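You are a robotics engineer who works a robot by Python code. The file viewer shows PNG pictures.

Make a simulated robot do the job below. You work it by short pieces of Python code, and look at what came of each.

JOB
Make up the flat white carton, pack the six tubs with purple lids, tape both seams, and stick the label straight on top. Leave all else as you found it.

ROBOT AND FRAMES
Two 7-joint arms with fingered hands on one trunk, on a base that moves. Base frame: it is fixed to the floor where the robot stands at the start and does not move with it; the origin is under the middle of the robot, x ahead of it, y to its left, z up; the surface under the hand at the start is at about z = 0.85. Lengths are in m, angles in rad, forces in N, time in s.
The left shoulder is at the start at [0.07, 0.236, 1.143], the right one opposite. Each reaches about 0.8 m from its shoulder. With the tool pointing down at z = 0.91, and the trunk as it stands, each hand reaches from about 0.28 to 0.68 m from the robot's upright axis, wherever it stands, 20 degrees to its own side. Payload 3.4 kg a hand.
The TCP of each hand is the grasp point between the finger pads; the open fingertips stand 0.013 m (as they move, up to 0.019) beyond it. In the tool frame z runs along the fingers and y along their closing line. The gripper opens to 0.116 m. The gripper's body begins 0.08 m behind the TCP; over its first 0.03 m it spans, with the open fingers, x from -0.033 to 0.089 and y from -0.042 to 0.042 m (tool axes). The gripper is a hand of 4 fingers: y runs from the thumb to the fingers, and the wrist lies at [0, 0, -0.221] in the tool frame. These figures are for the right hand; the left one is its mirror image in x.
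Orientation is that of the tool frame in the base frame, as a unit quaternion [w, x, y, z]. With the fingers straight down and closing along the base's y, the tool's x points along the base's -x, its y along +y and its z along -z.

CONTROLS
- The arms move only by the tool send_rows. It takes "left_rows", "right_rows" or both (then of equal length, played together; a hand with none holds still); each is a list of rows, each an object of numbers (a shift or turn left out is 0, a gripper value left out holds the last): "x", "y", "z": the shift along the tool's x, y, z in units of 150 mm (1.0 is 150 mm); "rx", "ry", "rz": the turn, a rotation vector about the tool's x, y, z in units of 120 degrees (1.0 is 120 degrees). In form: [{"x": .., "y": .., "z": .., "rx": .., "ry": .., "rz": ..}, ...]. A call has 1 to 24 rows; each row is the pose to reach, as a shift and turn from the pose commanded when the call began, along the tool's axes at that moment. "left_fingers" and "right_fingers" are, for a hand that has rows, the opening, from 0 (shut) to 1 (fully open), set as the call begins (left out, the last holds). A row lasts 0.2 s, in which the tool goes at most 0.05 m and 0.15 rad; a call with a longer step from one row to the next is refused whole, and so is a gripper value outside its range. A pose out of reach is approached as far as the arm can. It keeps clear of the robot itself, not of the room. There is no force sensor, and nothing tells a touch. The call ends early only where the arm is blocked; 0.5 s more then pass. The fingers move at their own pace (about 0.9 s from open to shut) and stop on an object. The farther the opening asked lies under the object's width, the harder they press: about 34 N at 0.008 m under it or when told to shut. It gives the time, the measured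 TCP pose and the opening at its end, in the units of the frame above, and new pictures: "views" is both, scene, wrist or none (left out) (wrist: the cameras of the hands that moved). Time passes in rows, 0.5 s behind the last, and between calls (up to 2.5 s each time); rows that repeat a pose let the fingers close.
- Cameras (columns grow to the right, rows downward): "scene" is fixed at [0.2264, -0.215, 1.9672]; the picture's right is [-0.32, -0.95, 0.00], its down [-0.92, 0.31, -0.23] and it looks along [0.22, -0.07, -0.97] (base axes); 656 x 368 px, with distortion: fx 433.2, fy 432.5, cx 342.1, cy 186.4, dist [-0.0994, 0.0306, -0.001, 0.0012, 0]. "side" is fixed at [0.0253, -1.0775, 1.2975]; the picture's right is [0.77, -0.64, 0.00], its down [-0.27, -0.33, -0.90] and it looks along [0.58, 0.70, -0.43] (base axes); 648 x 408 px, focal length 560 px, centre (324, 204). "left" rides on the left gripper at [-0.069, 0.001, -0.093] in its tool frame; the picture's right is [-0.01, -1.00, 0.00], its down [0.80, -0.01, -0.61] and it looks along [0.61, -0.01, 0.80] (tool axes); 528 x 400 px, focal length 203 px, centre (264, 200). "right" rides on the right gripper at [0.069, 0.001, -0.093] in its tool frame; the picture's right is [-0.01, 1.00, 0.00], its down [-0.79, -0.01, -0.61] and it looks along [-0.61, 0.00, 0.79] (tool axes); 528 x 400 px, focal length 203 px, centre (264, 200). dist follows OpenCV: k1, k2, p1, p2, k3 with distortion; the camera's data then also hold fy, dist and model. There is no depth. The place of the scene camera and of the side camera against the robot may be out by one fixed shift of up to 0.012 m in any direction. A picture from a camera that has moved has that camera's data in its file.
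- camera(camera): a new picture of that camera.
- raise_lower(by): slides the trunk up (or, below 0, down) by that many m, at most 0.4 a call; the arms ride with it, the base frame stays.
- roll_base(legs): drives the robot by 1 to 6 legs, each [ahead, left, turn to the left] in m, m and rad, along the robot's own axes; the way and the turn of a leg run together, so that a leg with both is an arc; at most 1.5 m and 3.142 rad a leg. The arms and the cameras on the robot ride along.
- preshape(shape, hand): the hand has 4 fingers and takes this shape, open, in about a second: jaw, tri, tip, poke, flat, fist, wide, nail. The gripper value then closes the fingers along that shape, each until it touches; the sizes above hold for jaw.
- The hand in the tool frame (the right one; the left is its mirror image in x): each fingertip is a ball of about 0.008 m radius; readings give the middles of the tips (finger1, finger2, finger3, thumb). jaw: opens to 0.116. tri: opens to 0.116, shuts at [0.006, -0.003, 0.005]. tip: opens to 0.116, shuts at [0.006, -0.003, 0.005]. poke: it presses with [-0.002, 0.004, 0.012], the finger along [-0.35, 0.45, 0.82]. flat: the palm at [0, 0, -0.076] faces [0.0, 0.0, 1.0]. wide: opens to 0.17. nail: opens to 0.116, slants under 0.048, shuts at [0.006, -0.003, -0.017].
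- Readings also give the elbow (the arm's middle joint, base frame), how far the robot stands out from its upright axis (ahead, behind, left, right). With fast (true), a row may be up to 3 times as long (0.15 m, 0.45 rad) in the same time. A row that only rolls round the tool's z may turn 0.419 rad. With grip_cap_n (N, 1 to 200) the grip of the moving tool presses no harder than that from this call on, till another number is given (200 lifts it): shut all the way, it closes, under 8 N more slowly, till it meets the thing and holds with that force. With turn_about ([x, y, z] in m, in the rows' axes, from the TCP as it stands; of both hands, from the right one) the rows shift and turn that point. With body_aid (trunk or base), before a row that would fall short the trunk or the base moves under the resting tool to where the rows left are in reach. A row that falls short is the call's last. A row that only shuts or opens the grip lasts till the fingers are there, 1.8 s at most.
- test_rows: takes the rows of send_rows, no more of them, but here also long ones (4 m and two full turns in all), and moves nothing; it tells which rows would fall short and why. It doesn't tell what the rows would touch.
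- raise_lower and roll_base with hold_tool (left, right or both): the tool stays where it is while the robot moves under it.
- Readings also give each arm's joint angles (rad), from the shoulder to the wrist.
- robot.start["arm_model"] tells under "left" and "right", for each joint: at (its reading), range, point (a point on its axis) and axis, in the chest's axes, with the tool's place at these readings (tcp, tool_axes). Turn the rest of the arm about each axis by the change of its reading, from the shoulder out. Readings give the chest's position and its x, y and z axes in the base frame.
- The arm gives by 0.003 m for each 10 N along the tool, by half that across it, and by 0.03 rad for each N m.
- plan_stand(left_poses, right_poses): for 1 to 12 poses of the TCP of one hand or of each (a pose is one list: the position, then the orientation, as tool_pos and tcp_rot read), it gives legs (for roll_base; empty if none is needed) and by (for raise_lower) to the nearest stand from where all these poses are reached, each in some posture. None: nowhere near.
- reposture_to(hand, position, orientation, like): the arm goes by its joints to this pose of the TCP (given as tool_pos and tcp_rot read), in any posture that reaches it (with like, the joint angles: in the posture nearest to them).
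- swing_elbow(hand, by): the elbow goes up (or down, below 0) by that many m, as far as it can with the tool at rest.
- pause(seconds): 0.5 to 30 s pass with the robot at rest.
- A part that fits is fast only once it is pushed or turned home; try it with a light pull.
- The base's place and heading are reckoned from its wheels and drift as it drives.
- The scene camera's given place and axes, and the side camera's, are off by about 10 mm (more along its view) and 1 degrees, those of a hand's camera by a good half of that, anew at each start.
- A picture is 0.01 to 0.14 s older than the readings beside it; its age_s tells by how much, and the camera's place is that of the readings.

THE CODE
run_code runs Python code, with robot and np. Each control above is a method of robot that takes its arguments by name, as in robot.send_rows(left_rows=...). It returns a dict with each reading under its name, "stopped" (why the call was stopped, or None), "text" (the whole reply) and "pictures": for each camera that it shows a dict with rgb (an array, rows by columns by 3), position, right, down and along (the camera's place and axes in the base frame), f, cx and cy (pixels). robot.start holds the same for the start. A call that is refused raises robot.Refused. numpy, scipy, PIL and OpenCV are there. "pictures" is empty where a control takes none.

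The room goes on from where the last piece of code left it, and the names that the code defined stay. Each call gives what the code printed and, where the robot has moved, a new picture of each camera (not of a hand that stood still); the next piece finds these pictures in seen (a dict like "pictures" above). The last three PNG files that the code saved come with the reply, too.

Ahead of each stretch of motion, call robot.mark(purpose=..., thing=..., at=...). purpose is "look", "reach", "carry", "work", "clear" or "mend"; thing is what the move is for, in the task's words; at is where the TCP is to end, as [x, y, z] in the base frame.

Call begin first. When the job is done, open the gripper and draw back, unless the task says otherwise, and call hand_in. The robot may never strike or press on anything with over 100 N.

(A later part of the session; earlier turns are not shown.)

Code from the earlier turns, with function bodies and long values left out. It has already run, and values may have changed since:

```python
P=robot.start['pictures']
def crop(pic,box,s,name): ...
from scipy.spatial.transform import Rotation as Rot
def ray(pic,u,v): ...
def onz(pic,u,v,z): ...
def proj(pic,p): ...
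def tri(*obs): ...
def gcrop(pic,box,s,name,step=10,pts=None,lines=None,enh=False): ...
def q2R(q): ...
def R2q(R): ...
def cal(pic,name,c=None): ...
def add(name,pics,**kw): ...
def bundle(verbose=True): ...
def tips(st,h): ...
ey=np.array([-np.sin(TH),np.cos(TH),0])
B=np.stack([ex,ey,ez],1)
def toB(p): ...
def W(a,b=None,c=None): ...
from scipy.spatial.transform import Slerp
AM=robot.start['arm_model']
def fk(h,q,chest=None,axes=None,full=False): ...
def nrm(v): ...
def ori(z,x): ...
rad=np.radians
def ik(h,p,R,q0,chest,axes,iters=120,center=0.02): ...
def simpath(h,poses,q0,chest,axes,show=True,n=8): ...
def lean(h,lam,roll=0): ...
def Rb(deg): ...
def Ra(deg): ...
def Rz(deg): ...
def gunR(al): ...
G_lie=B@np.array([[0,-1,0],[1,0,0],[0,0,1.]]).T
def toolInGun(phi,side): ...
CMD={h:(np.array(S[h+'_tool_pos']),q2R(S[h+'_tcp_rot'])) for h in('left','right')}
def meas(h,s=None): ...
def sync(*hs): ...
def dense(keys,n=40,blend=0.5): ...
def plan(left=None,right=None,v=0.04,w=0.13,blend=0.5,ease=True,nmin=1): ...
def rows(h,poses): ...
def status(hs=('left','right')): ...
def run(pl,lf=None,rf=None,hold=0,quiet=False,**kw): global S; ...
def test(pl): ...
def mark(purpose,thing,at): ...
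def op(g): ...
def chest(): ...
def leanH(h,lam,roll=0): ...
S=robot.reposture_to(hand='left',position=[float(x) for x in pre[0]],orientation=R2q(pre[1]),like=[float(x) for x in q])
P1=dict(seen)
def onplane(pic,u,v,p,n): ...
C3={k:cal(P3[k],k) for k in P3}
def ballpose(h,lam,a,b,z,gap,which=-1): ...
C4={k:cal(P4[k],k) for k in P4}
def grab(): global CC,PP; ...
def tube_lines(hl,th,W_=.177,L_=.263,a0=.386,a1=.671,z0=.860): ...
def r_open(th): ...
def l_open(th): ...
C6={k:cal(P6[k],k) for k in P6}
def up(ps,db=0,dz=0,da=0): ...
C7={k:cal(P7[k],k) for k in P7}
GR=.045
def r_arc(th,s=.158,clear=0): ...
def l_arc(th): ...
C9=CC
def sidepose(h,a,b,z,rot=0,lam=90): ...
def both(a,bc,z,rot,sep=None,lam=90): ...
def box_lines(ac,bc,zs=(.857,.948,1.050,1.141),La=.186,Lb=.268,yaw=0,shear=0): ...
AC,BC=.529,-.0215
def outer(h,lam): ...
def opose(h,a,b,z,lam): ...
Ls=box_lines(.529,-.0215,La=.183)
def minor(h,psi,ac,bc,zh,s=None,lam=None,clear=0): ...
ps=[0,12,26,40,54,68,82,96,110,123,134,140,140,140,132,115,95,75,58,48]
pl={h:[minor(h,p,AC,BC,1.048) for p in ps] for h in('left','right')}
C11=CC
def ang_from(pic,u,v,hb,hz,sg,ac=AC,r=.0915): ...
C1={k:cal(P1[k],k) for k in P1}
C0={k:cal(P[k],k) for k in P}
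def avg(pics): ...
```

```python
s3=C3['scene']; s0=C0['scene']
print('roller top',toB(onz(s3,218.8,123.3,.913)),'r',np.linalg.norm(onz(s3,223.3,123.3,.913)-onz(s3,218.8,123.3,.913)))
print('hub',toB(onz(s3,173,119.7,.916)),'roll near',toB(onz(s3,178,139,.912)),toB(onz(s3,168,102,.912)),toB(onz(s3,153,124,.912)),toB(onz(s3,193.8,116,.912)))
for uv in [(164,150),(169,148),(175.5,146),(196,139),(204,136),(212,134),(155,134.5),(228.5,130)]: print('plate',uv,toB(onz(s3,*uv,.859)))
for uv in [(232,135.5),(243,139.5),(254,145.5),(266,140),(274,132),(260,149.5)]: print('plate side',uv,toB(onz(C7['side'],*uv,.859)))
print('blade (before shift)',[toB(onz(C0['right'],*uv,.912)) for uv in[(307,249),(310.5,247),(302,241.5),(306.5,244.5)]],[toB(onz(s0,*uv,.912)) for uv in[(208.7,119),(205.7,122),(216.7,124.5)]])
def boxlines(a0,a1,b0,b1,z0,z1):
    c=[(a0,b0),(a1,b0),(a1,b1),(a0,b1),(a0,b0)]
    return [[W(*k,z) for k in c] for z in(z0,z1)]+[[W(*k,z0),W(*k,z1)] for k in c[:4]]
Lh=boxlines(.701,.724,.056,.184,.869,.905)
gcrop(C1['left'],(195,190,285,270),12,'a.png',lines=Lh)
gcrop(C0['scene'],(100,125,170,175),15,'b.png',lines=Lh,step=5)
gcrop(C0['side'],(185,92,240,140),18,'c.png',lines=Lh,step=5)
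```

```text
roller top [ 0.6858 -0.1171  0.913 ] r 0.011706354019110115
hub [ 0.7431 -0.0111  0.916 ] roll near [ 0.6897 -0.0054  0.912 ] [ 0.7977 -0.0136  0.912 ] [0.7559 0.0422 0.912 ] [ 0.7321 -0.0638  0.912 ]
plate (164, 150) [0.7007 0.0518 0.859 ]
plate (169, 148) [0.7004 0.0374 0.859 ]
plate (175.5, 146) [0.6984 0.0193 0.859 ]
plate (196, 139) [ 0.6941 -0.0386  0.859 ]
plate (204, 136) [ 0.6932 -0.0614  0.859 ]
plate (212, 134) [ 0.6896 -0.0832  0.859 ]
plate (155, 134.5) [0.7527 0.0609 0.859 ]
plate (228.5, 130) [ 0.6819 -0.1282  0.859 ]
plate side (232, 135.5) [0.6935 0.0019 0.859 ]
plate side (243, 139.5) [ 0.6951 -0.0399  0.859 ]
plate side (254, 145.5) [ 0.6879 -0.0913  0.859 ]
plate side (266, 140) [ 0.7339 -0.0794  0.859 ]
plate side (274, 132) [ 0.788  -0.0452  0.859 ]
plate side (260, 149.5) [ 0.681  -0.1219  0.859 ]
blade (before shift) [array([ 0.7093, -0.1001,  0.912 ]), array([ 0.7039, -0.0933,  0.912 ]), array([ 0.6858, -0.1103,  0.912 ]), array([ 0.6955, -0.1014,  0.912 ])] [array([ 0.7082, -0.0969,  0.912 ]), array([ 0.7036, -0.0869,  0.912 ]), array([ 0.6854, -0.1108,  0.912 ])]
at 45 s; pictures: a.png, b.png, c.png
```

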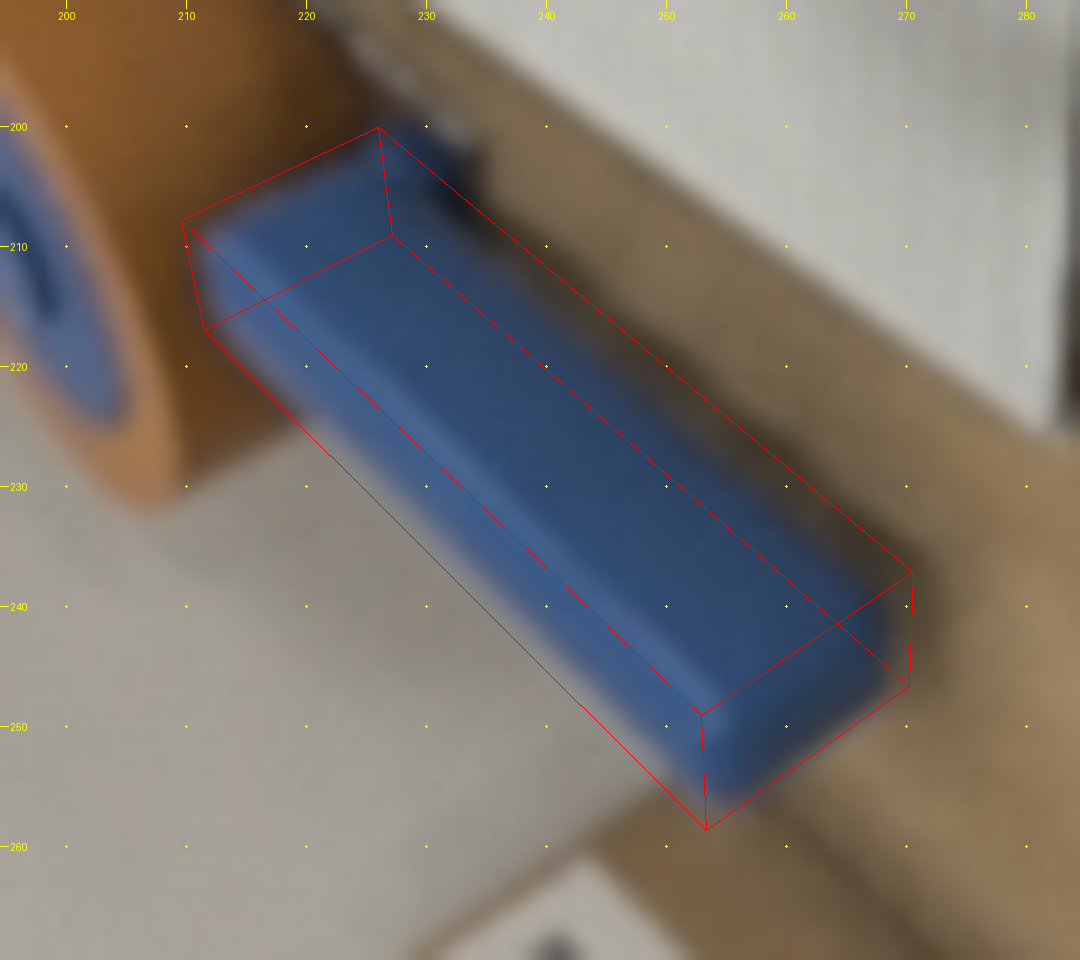

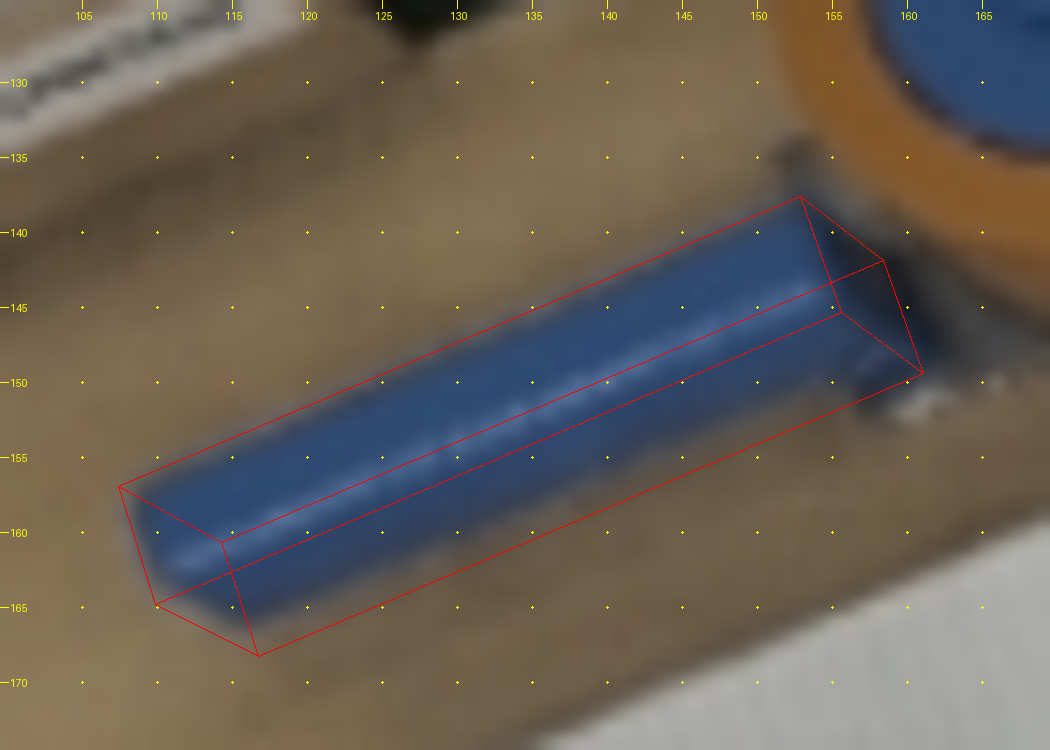

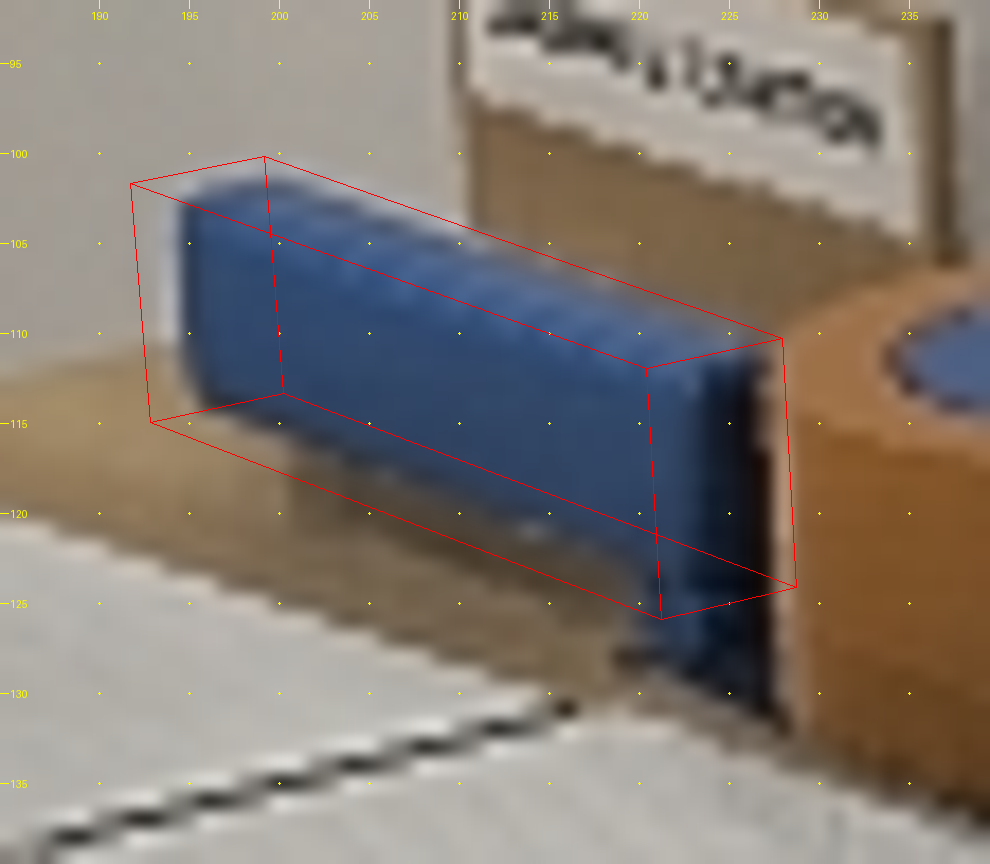

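```python
def stand(a,b,hd,z=1.143): return W(a,b,z),Rz(hd)@B
for h in('left',):
    q=np.array(AM[h]['at']); 
    for q4 in(.035,.3,.5,2.3,2.513):
        q[3]=q4; pts=fk(h,q,np.zeros(3),np.eye(3),True)[2]; print(q4,np.linalg.norm(pts[5]-pts[1]))
gp=np.array([-0.195,0.0275,0.0])
def evalpath(h,poses,q0,ch,ax,n=4):
    q=np.array(q0,float); lo,hi=np.array(AM[h]['range']).T; out=[]
    q,e,_=ik(h,poses[0][1],poses[0][2],q,ch,ax); p0,R0=poses[0][1:]
    for name,p,R in poses:
        sl=Slerp([0,1],Rot.from_matrix([R0,R])); worst=0;mg=9
        for s in np.linspace(0,1,n+1)[1:]:
            q,e,el=ik(h,p0+(p-p0)*s,sl(s).as_matrix(),q,ch,ax,iters=30); worst=max(worst,e); mg=min(mg,np.min(np.minimum(q-lo,hi-q)))
        out.append((name,round(worst,3),round(mg,2))); p0,R0=p,R
    return out
for phi in(30,40):
  T=toolInGun(phi,1)
  def gpose(n,b,z,al,a=AC): G=gunR(al); return (n,W(a,b,z)+G@gp,G@T)
  L_=[('pick',W(.713,.0775,.888),G_lie@T),('up',W(.70,.16,1.13),G_lie@T),gpose('hov',0.0,1.14,60),gpose('st',-0.168,1.0,94),gpose('edge',-0.15,1.068,70),gpose('mid',0,1.068,60),gpose('end',.11,1.068,50),gpose('down',.124,1.0,20),gpose('cut',.13,1.0,62)]
  for st_ in[(.06,-.05,0,1.143),(.06,-.10,0,1.143),(.06,-.10,0,1.08),(.05,-.12,-12,1.1),(.04,-.02,-12,1.1)]:
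    print(phi,st_,evalpath('left',L_,[1.3,.4,-1.3,.8,-1.3,1.3,.4],*stand(*st_)))
```

```text
0.035 0.5779832795486469
0.3 0.5791625437868545
0.5 0.5733419861360227
2.3 0.28927627893248187
2.513 0.23458059240968526
30 (0.06, -0.05, 0, 1.143) [('pick', np.float64(0.009), np.float64(0.27)), ('up', np.float64(0.024), np.float64(0.12)), ('hov', np.float64(0.183), np.float64(0.0)), ('st', np.float64(0.252), np.float64(0.0)), ('edge', np.float64(0.229), np.float64(0.0)), ('mid', np.float64(0.239), np.float64(0.0)), ('end', np.float64(0.341), np.float64(0.0)), ('down', np.float64(0.479), np.float64(0.0)), ('cut', np.float64(0.444), np.float64(0.0))]
30 (0.06, -0.1, 0, 1.143) [('pick', np.float64(0.011), np.float64(0.25)), ('up', np.float64(0.03), np.float64(0.15)), ('hov', np.float64(0.0), np.float64(0.28)), ('st', np.float64(0.0), np.float64(0.33)), ('edge', np.float64(0.0), np.float64(0.45)), ('mid', np.float64(0.0), np.float64(0.23)), ('end', np.float64(0.0), np.float64(0.21)), ('down', np.float64(0.0), np.float64(0.29)), ('cut', np.float64(0.0), np.float64(0.16))]
30 (0.06, -0.1, 0, 1.08) [('pick', np.float64(0.008), np.float64(0.29)), ('up', np.float64(0.049), np.float64(0.07)), ('hov', np.float64(0.0), np.float64(0.16)), ('st', np.float64(0.0), np.float64(0.33)), ('edge', np.float64(0.0), np.float64(0.45)), ('mid', np.float64(0.0), np.float64(0.42)), ('end', np.float64(0.0), np.float64(0.4)), ('down', np.float64(0.0), np.float64(0.39)), ('cut', np.float64(0.0), np.float64(0.3))]
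30 (0.05, -0.12, -12, 1.1) [('pick', np.float64(0.0), np.float64(0.5)), ('up', np.float64(0.023), np.float64(0.01)), ('hov', np.float64(0.0), np.float64(0.14)), ('st', np.float64(0.0), np.float64(0.28)), ('edge', np.float64(0.0), np.float64(0.32)), ('mid', np.float64(0.0), np.float64(0.27)), ('end', np.float64(0.0), np.float64(0.27)), ('down', np.float64(0.0), np.float64(0.21)), ('cut', np.float64(0.0), np.float64(0.23))]
30 (0.04, -0.02, -12, 1.1) [('pick', np.float64(0.0), np.float64(0.57)), ('up', np.float64(0.012), np.float64(0.04)), ('hov', np.float64(0.165), np.float64(0.0)), ('st', np.float64(0.19), np.float64(0.0)), ('edge', np.float64(0.172), np.float64(0.0)), ('mid', np.float64(0.241), np.float64(0.0)), ('end', np.float64(0.357), np.float64(0.0)), ('down', np.float64(0.509), np.float64(0.0)), ('cut', np.float64(0.47), np.float64(0.0))]
40 (0.06, -0.05, 0, 1.143) [('pick', np.float64(0.012), np.float64(0.23)), ('up', np.float64(0.023), np.float64(0.07)), ('hov', np.float64(0.157), np.float64(0.0)), ('st', np.float64(0.228), np.float64(0.0)), ('edge', np.float64(0.203), np.float64(0.0)), ('mid', np.float64(0.225), np.float64(0.0)), ('end', np.float64(0.339), np.float64(0.0)), ('down', np.float64(0.491), np.float64(0.0)), ('cut', np.float64(0.449), np.float64(0.0))]
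40 (0.06, -0.1, 0, 1.143) [('pick', np.float64(0.015), np.float64(0.0)), ('up', np.float64(0.031), np.float64(0.0)), ('hov', np.float64(0.159), np.float64(0.0)), ('st', np.float64(0.206), np.float64(0.0)), ('edge', np.float64(0.185), np.float64(0.0)), ('mid', np.float64(0.255), np.float64(0.0)), ('end', np.float64(0.374), np.float64(0.0)), ('down', np.float64(0.524), np.float64(0.0)), ('cut', np.float64(0.482), np.float64(0.0))]
40 (0.06, -0.1, 0, 1.08) [('pick', np.float64(0.011), np.float64(0.0)), ('up', np.float64(0.048), np.float64(0.0)), ('hov', np.float64(0.001), np.float64(0.1)), ('st', np.float64(0.0), np.float64(0.29)), ('edge', np.float64(0.0), np.float64(0.43)), ('mid', np.float64(0.0), np.float64(0.55)), ('end', np.float64(0.0), np.float64(0.56)), ('down', np.float64(0.0), np.float64(0.56)), ('cut', np.float64(0.0), np.float64(0.46))]
40 (0.05, -0.12, -12, 1.1) [('pick', np.float64(0.0), np.float64(0.48)), ('up', np.float64(0.025), np.float64(0.0)), ('hov', np.float64(0.145), np.float64(0.0)), ('st', np.float64(0.162), np.float64(0.0)), ('edge', np.float64(0.175), np.float64(0.0)), ('mid', np.float64(0.194), np.float64(0.0)), ('end', np.float64(0.192), np.float64(0.0)), ('down', np.float64(0.171), np.float64(0.0)), ('cut', np.float64(0.2), np.float64(0.0))]
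40 (0.04, -0.02, -12, 1.1) [('pick', np.float64(0.0), np.float64(0.6)), ('up', np.float64(0.01), np.float64(0.08)), ('hov', np.float64(0.14), np.float64(0.0)), ('st', np.float64(0.163), np.float64(0.0)), ('edge', np.float64(0.142), np.float64(0.0)), ('mid', np.float64(0.234), np.float64(0.0)), ('end', np.float64(0.361), np.float64(0.0)), ('down', np.float64(0.523), np.float64(0.0)), ('cut', np.float64(0.479), np.float64(0.0))]
at 45 s; pictures: none, as the robot has not moved
```

```python
seq=[(62,42),(80,34),(98,27),(116,21),(132,16),(146,12),(156,10),(162,10),(162,10),(162,10),(152,12),(130,17),(104,24),(78,31)]
def mk(h):
    o=[minor(h,p,AC,BC,1.048,s=np.interp(p,[60,130,162],[.062,.068,.078]),lam=l) for p,l in seq]
    sg=1 if h=='right' else -1
    return o+[opose(h,AC,BC-sg*.082,1.118,38),opose(h,AC,BC-sg*.09,1.15,45),opose(h,AC,BC-sg*.098,1.175,51),opose(h,AC,BC-sg*.10,1.183,53)]
pl={h:mk(h) for h in('left','right')}
for h in pl: print(np.round(max((Rot.from_matrix(a[1]).inv()*Rot.from_matrix(b[1])).magnitude() for a,b in zip([CMD[h]]+pl[h],pl[h])),3),max(np.linalg.norm(a[0]-b[0]) for a,b in zip([CMD[h]]+pl[h],pl[h])))
r=test(pl)
if r['text'].startswith('every'):
    mark('work','short flaps of the carton bottom: crease them level',pl['right'][7][0])
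    run(pl)
    grab()
    gcrop(CC['scene'],(60,90,320,270),5.5,'a.png',lines=Ls[2:3])
    gcrop(CC['right'],(40,0,500,260),3.3,'b.png',step=20)
```

```text
0.14 0.04166033372476369
0.14 0.04166033372476369
18 rows: every row is in reach
left fingertips at the last pose, as now bent (base frame): [[0.487, 0.138, 1.168], [0.49, 0.115, 1.198], [0.55, 0.121, 1.199], [0.549, 0.143, 1.168]]
right fingertips at the last pose, as now bent (base frame): [[0.508, -0.085, 1.169], [0.506, -0.063, 1.199], [0.567, -0.057, 1.199], [0.57, -0.08, 1.169]]
18 rows
L B [0.5296 0.0833 1.1869] err mm [0.6 0.8 0.9] rot [-0.002  0.001  0.001] open 0.045 q [ 1.45  0.79 -0.8   1.46 -1.08  1.55  0.9 ] elb [0.32 0.39 1.14]
R B [ 0.528  -0.1249  1.1851] err mm [-1.   0.6 -0.9] rot [-0.002 -0.002  0.001] open 0.0464 q [ 1.47  0.47 -0.71  1.18 -1.22  1.71  0.76] elb [ 0.29 -0.37  1.14]
t 49.2 stopped None chest [ 0.0046 -0.0007  1.1446]
at 49 s; pictures: scene, right, left, side, a.png, b.png
```

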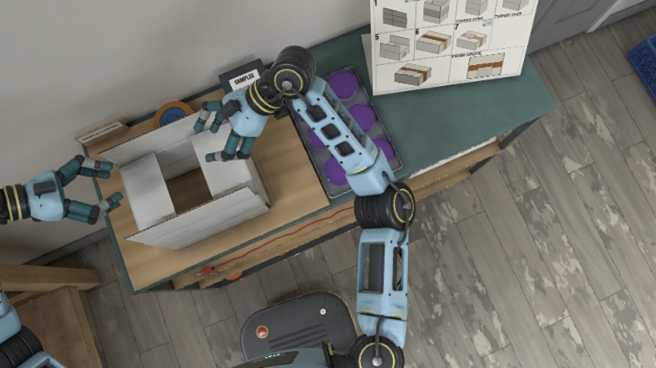

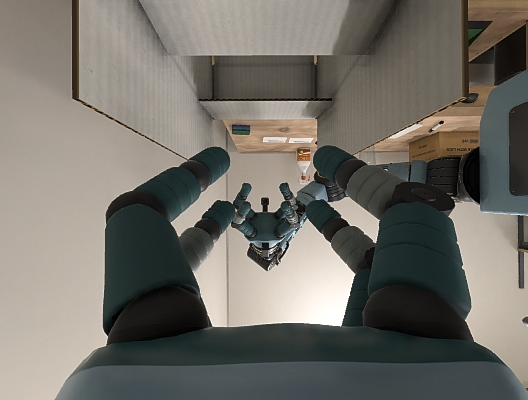

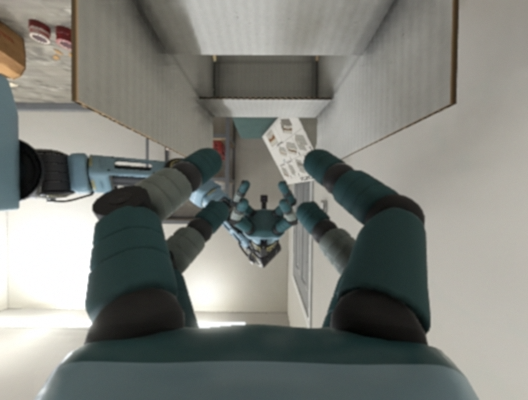

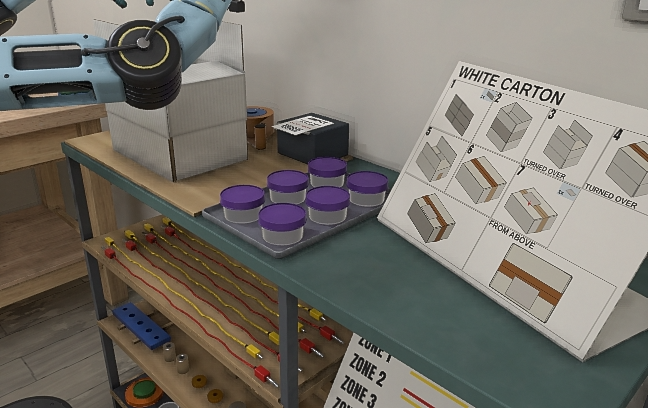

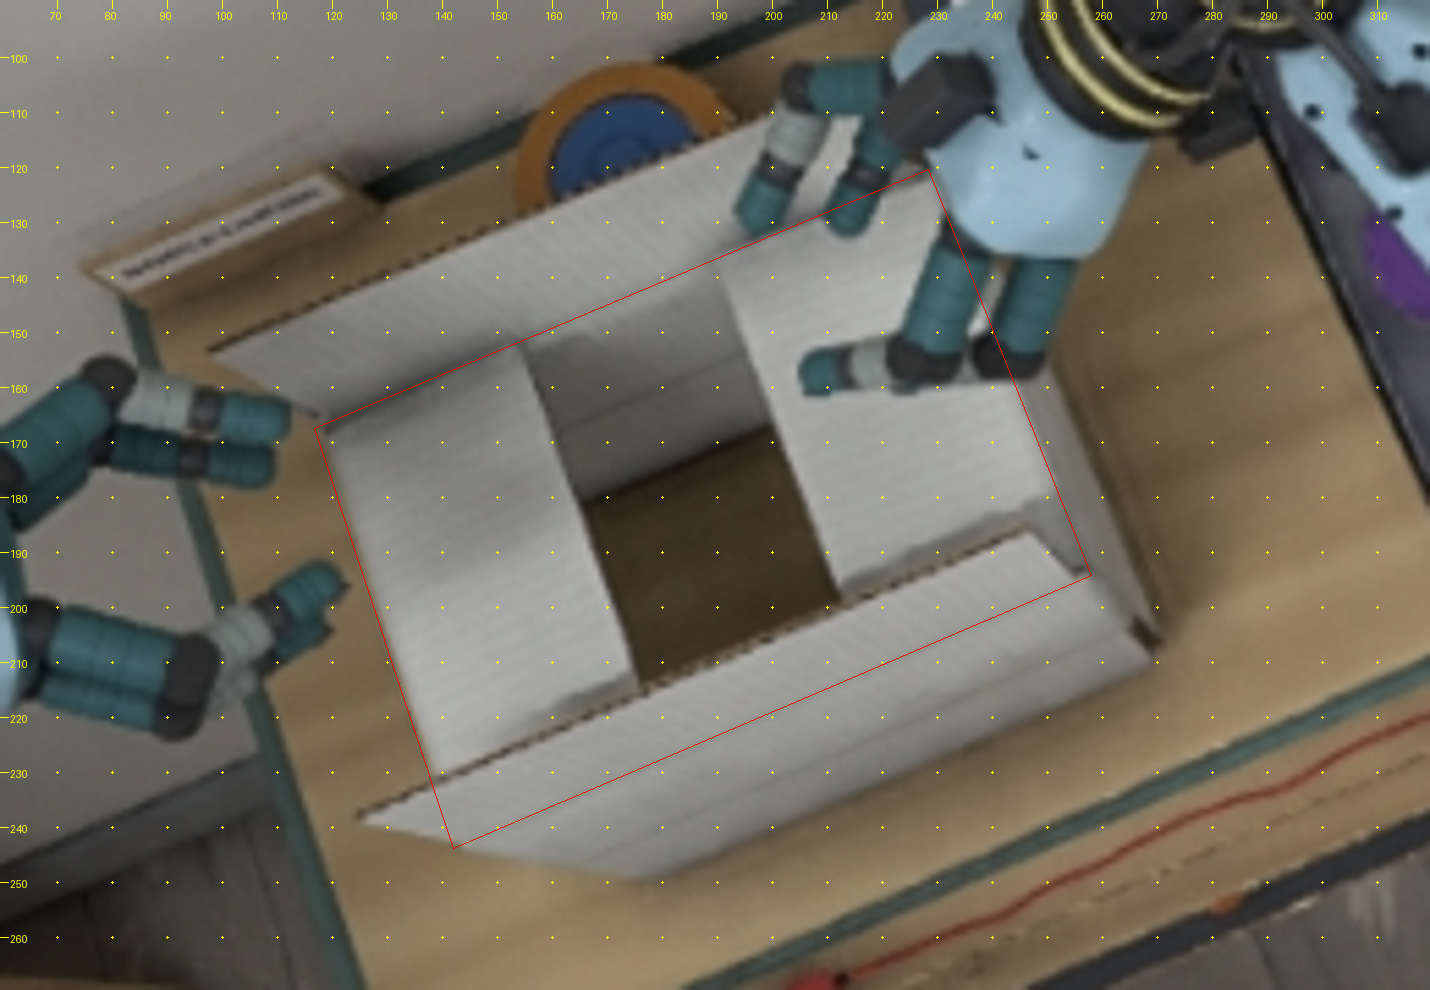

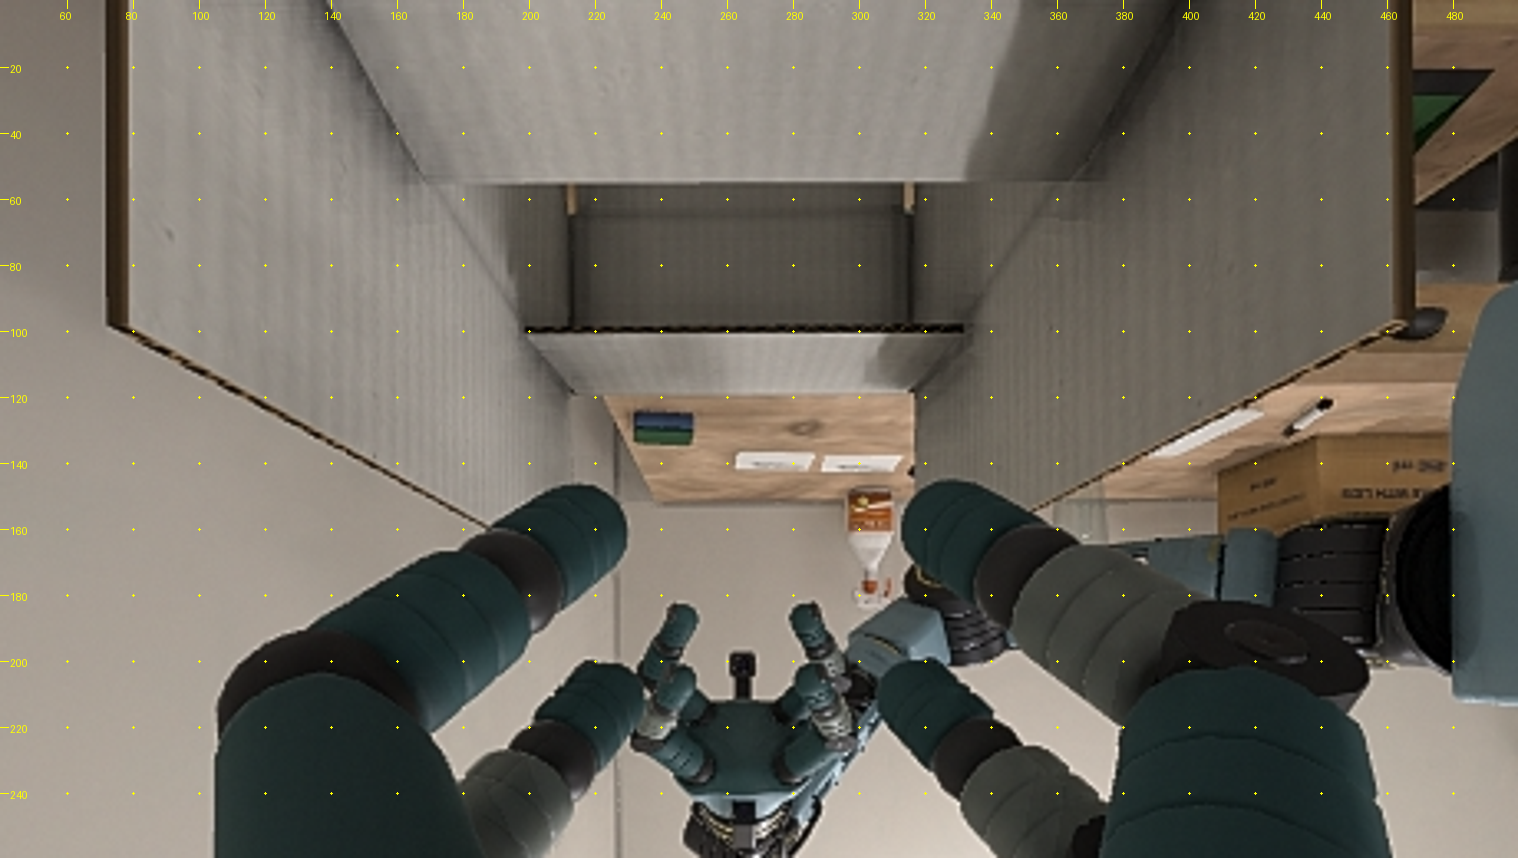

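```python
P12=PP; C12=CC
print('right minor',ang_from(C12['right'],268,54.5,BC-.132,1.050,1),ang_from(C12['left'],262,99.5,BC-.132,1.050,1))
print('left minor',ang_from(C12['right'],268,100,BC+.132,1.050,-1),ang_from(C12['left'],262,55,BC+.132,1.050,-1))
print(toB(tri((C12['right'],167.5,54.5),(C12['left'],331,99.5))[0]))
def fwd(yaw,pitch,roll=0):
    "right hand pointing forward, yawed left, pitched down; roll 0: camera on top, jaws level"
    z=np.array([np.cos(rad(pitch))*np.cos(rad(yaw)),np.cos(rad(pitch))*np.sin(rad(yaw)),-np.sin(rad(pitch))])
    return ori(z,(0,0,1))@Rot.from_rotvec([0,0,rad(roll)]).as_matrix()
ch,ax=stand(.075,-.09,-5.2,1.143)
for roll in(0,90,180,-90):
    print(roll,'camera dir',toB(fwd(30,22,roll)[:,0]))
    simpath('right',[('a',W(.42,-.1,1.17),fwd(60,30,roll if roll else 45)),('push',W(.42,-.02,1.11),fwd(30,15,roll)),('hold',W(.525,0,1.08),fwd(30,22,roll))],S['right_joint angles'] if roll in(180,-90) else [1.47,.47,-.71,1.18,-1.22,1.71,1.8],ch,ax)
simpath('left',[('far',W(.665,.05,1.13),outer('left',50)),('fardown',W(.59,.05,1.08),outer('left',45))],S['left_joint angles'],ch,ax)
```

```text
right minor 85.0 82.75
left minor 84.5 82.75
[ 0.6156 -0.0659  1.0597]
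0 camera dir [0.3244 0.1873 0.9272]
r a          err 0.000 worst 0.000 q [ 1.39  0.78 -0.81  2.44 -1.68  1.16 -0.23] elb [ 0.31 -0.53  1.13]
r push       err 0.000 worst 0.011 q [ 2.23  0.2  -1.74  2.51 -2.52  1.4   0.49] elb [ 0.34 -0.38  1.31]
r hold       err 0.000 worst 0.000 q [ 2.09  0.22 -1.86  2.16 -2.55  1.08  0.26] elb [ 0.36 -0.39  1.27]
90 camera dir [ 0.5   -0.866  0.   ]
r a          err 0.000 worst 0.000 q [ 1.39  0.78 -0.81  2.44 -1.68  1.16  0.55] elb [ 0.31 -0.53  1.13]
r push       err 0.000 worst 0.017 q [ 2.11  0.22 -1.69  2.51 -2.56  1.47  1.97] elb [ 0.35 -0.38  1.28]
r hold       err 0.000 worst 0.000 q [ 2.    0.25 -1.8   2.16 -2.56  1.12  1.75] elb [ 0.37 -0.39  1.25]
180 camera dir [-0.3244 -0.1873 -0.9272]
r a          err 0.000 worst 0.000 q [ 1.46  0.83 -0.88  2.44 -1.66  1.1   2.13] elb [ 0.31 -0.54  1.14]
r push       err 0.001 worst 0.017 q [ 1.45  0.21 -1.42  2.51 -2.86  1.72  3.  ] elb [ 0.39 -0.39  1.12]
r hold       err 0.000 worst 0.000 q [ 1.26  0.23 -1.3   2.16 -2.81  1.42  2.71] elb [ 0.38 -0.39  1.07]
-90 camera dir [-0.5    0.866  0.   ]
r a          err 0.005 worst 0.005 q [ 2.97  0.77 -2.35  2.42 -0.55  0.23  3.  ] elb [ 0.16 -0.51  1.35]
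r push       err 0.000 worst 0.031 q [ 1.91  0.23 -1.61  2.51  0.5  -1.56  1.82] elb [ 0.37 -0.39  1.23]
r hold       err 0.000 worst 0.000 q [ 1.76  0.28 -1.64  2.16  0.52 -1.23  1.56] elb [ 0.38 -0.4   1.19]
l far        err 0.000 worst 0.000 q [ 1.54  0.76 -1.04  1.08 -1.04  1.61  0.55] elb [0.39 0.29 1.15]
l fardown    err 0.000 worst 0.000 q [ 1.47  1.07 -1.15  1.61 -0.99  1.41  0.67] elb [0.34 0.35 1.14]
at 49 s; pictures: none, as the robot has not moved
```

```python
mark('reach','long flaps and tape gun: step up to the bench',meas('left')[0])
S=robot.roll_base(legs=[[0.083,-0.083,0.0]],hold_tool='both'); print(S['text']); status()
grab()
gcrop(CC['scene'],(40,70,320,270),5,'a.png',lines=Ls[2:4],pts=np.vstack([tips(S,'left'),tips(S,'right')]))
gcrop(CC['right'],(40,0,500,260),3.3,'b.png',step=20,lines=Ls[2:4])
gcrop(C12['right'],(40,0,500,260),3.3,'c.png',step=20,lines=Ls[2:4])
```

```text
time_s: 52.5
left_tool_pos: [0.5188, 0.1311, 1.1854]
left_tcp_rot: [0.301, 0.663, -0.601, 0.33]
left_opening: 0.045
left_shape: jaw
left_fingertips: [[-0.0184, 0.0296, 0.0058], [0.0191, 0.03, 0.005], [0.0188, -0.0291, 0.0043], [-0.0179, -0.0313, 0.0043]]
left_joint angles: [1.283, 1.173, -0.642, 1.735, -0.862, 1.588, 0.867]
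left_elbow: [0.28, 0.3985, 1.1329]
right_tool_pos: [0.5372, -0.0758, 1.1856]
right_tcp_rot: [-0.301, 0.663, -0.602, -0.329]
right_opening: 0.0464
right_shape: jaw
right_fingertips: [[0.0193, 0.031, 0.0055], [-0.019, 0.031, 0.0054], [-0.0189, -0.0308, 0.005], [0.0193, -0.0306, 0.0044]]
right_joint angles: [1.388, 0.476, -0.742, 1.62, -1.236, 1.513, 1.094]
right_elbow: [0.4044, -0.4282, 1.1219]
trunk travel left (down, up): [-0.651, 0.289]
robot x, y, heading: [0.0817, -0.0832, 0.005]
stands out: [0.523, 0.263, 0.553, 0.42]
chest position: [0.0867, -0.0845, 1.1444]
chest axes: [[1.0, 0.0003, -0.0029], [-0.0003, 1.0, -0.0007], [0.0029, 0.0007, 1.0]]
L B [0.529  0.0808 1.1854] err mm [-0.  -1.7 -0.6] rot [-0.001  0.002  0.001] open 0.045 q [ 1.28  1.17 -0.64  1.74 -0.86  1.59  0.87] elb [0.32 0.37 1.13]
R B [ 0.5275 -0.1269  1.1856] err mm [-1.5 -1.4 -0.4] rot [-0.001 -0.003 -0.001] open 0.0464 q [ 1.39  0.48 -0.74  1.62 -1.24  1.51  1.09] elb [ 0.36 -0.46  1.12]
t 52.5 stopped None chest [ 0.0782 -0.0924  1.1444]
at 52 s; pictures: scene, side, a.png, b.png, c.png
```

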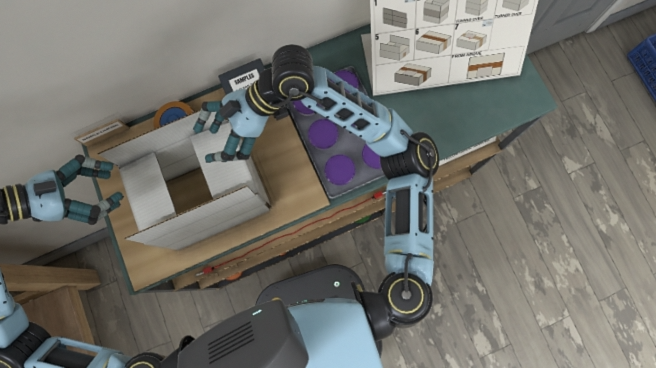

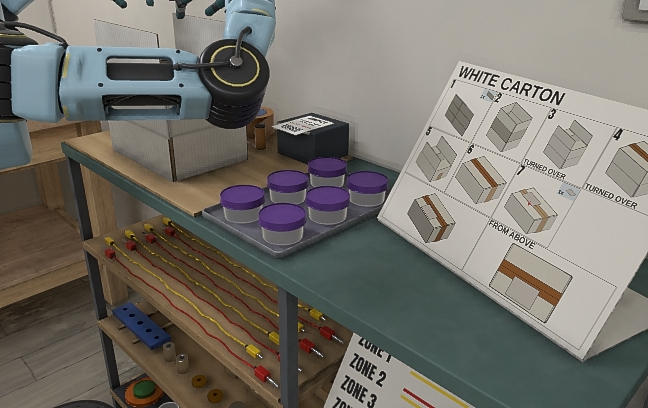

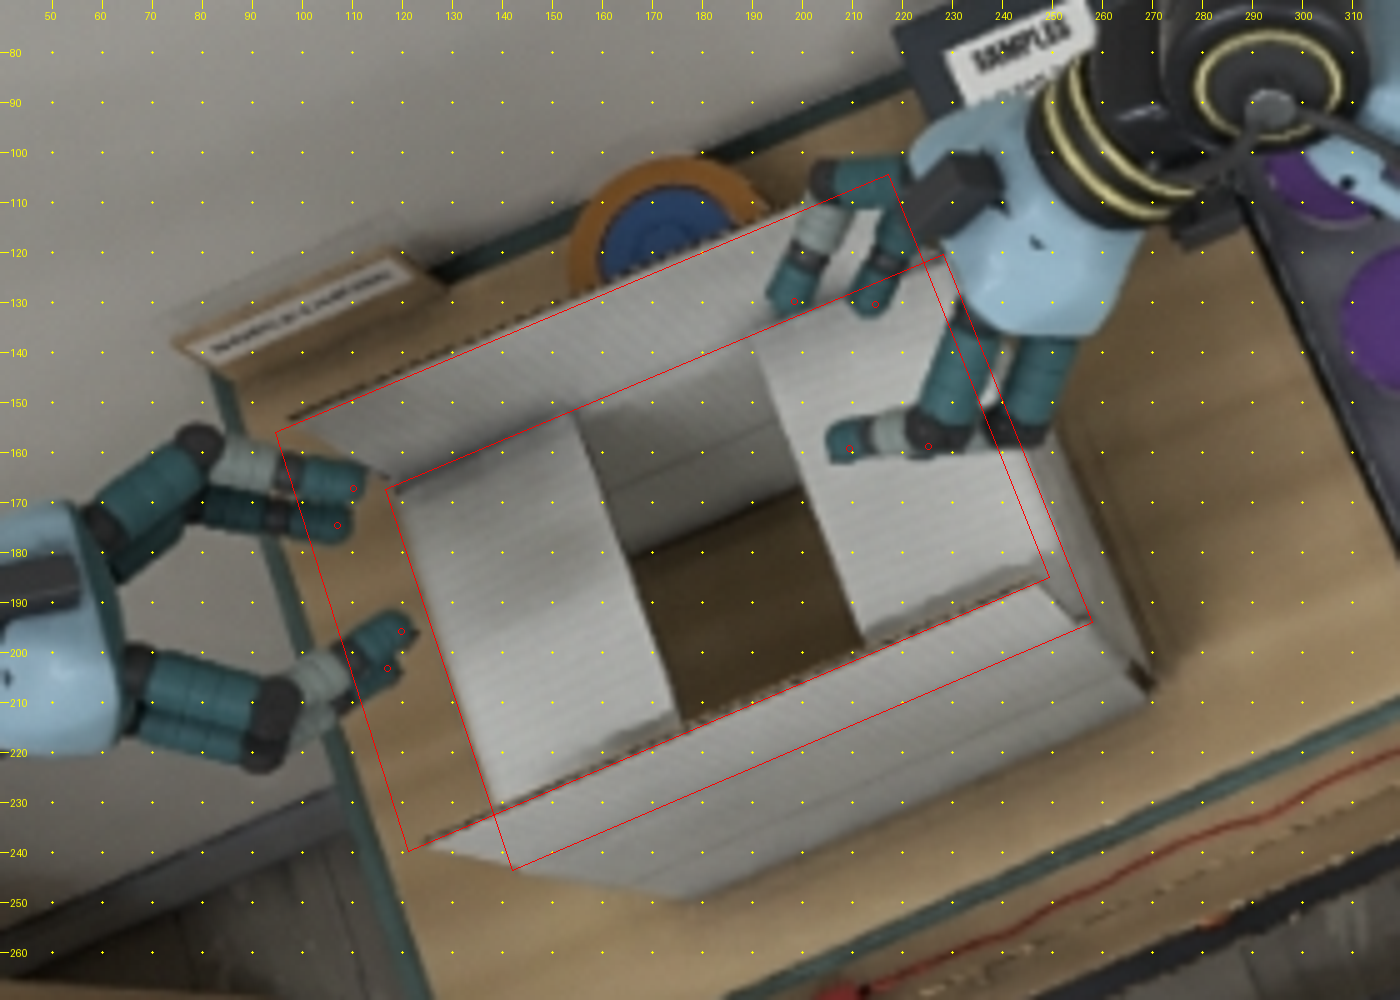

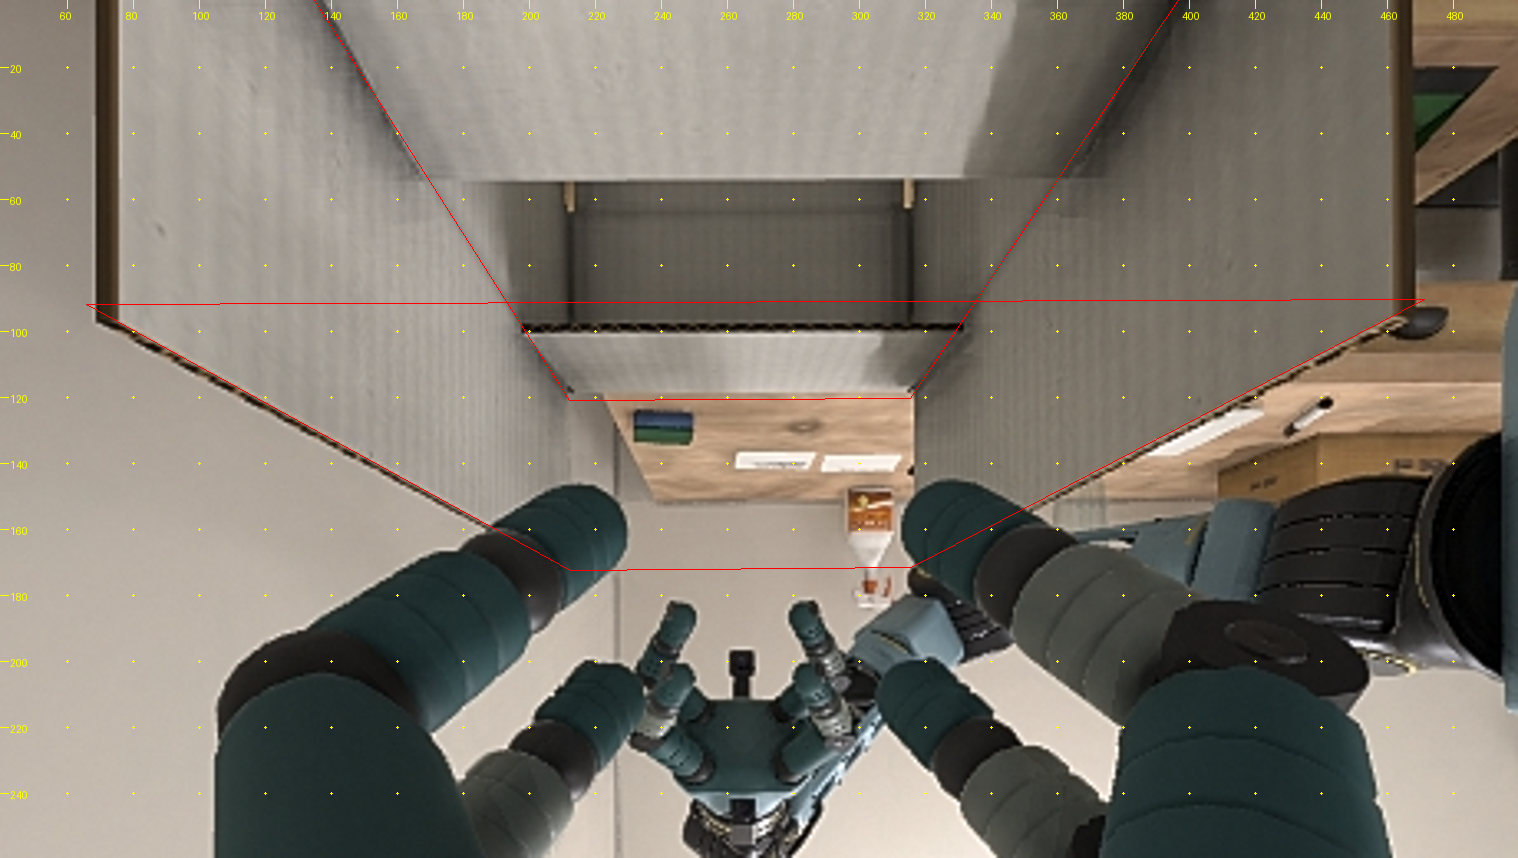

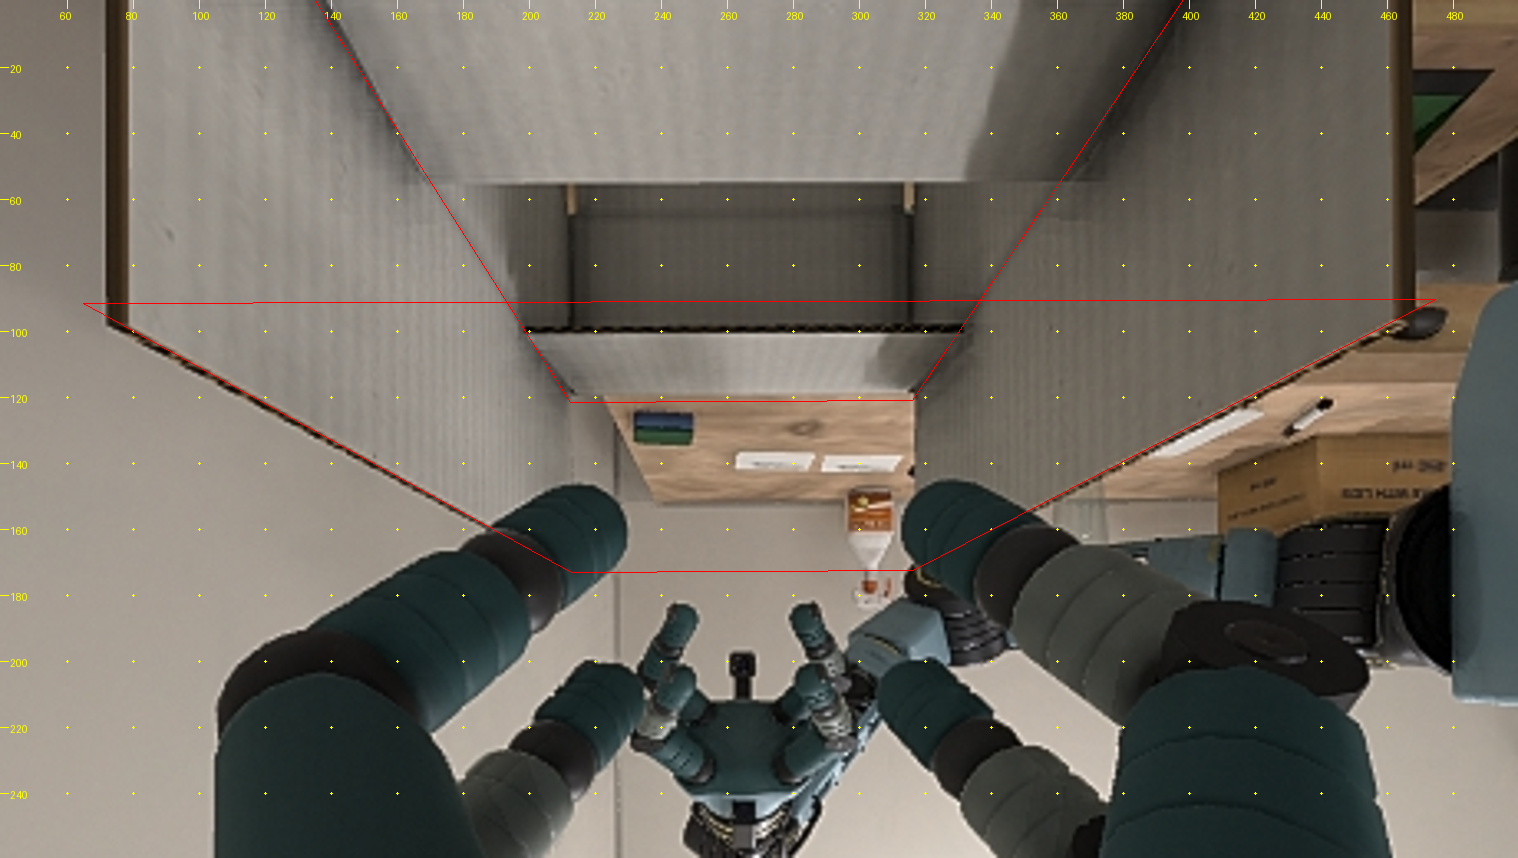

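```python
OFF=W(-.0005,-.0018,0)
_cal=cal
def calN(pic,name):
    q=_cal(pic,name)
    if name in('scene','side'): q['position']=q['position']+OFF
    return q
def grab():
    global PP,CC
    PP={k:robot.camera(camera=k)['pictures'][k] for k in('scene','side','left','right')}
    CC={k:calN(PP[k],k) for k in PP}; return PP
sync()
AC,BC=.5288,-.0230
def balls(R,gap): return np.array([R@[sx*.019,sy*(gap/2+.008),.005] for sx in(1,-1) for sy in(1,-1)])
def major(R,gap,side,psi,ac,b,zh,s,clear=0):
    "side=-1 near flap, +1 far flap; the touching ball sits s from the crease; b = TCP's b"
    t=rad(psi); d=W(-side*np.sin(t),0,np.cos(t)); n=W(side*np.cos(t),0,np.sin(t))
    o=balls(R,gap); k=o@n; wgt=np.exp(-(k-k.min())/.002); oc=(o*wgt[:,None]).sum(0)/wgt.sum()
    p=W(ac+side*.0895,0,zh)+d*(s-oc@d)+n*(.010+clear-k.min())
    return p+ey*b,R
ZH=1.052
RH=fwd(45,15)
preR=major(RH,GR,-1,0,AC,.005,ZH,.075,clear=.012); preL=major(outer('left',48),GR,1,0,AC,.07,ZH,.066,clear=.017)
print(toB(preR[0]),toB(preL[0]))
kR=[(W(.47,-.135,1.205),fwd(80,32,125)),(W(.41,-.09,1.19),fwd(62,24,60)),(W(.385,-.02,1.135),fwd(48,17,10)),preR]
kL=[(W(.57,.08,1.192),outer('left',52)),(W(.64,.075,1.192),outer('left',50)),(W(.685,.072,1.17),outer('left',48)),preL]
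pl=plan(left=kL,right=kR,v=.035,w=.145,blend=.8)
r=test(pl); print(r.keys())
simpath('right',[(str(i),*k) for i,k in enumerate(kR)],S['right_joint angles'],*chest())
```

```text
[0.3888 0.005  1.111 ] [0.6758 0.07   1.1213]
22 rows: right hand would fall short: row 16, 17, 18, 19, 20, 21, 22 (row 16: joint 4 at its end (1 is at the shoulder); short by 0.012 m and 0.105 rad; the last pose is in reach with the trunk moved by -0.1 m; with body_aid the robot looks for a place from which the rows are in reach)
left fingertips at the last pose, as now bent (base frame): [[0.636, 0.14, 1.105], [0.638, 0.115, 1.133], [0.698, 0.122, 1.134], [0.697, 0.146, 1.105]]
right fingertips at the last pose, as now bent (base frame): [[0.417, 0.03, 1.129], [0.411, 0.022, 1.092], [0.363, 0.062, 1.092], [0.369, 0.068, 1.129]]
dict_keys(['stopped', 'text', 'right hand would fall short', 'left fingertips at the last pose, as now bent (base frame)', 'right fingertips at the last pose, as now bent (base frame)', 'pictures'])
r 0          err 0.000 worst 0.000 q [ 1.36  0.7  -0.71  1.99 -1.22  1.29  0.44] elb [ 0.33 -0.52  1.12]
r 1          err 0.000 worst 0.000 q [ 1.42  0.8  -0.83  2.47 -1.71  1.04  0.07] elb [ 0.31 -0.54  1.13]
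r 2          err 0.026 worst 0.026 q [ 2.01  0.43 -1.51  2.51 -2.43  1.1   0.21] elb [ 0.35 -0.44  1.26]
r 3          err 0.012 worst 0.025 q [ 2.09  0.26 -1.68  2.51 -2.65  1.22  0.31] elb [ 0.35 -0.4   1.28]
at 52 s; pictures: scene, side
```

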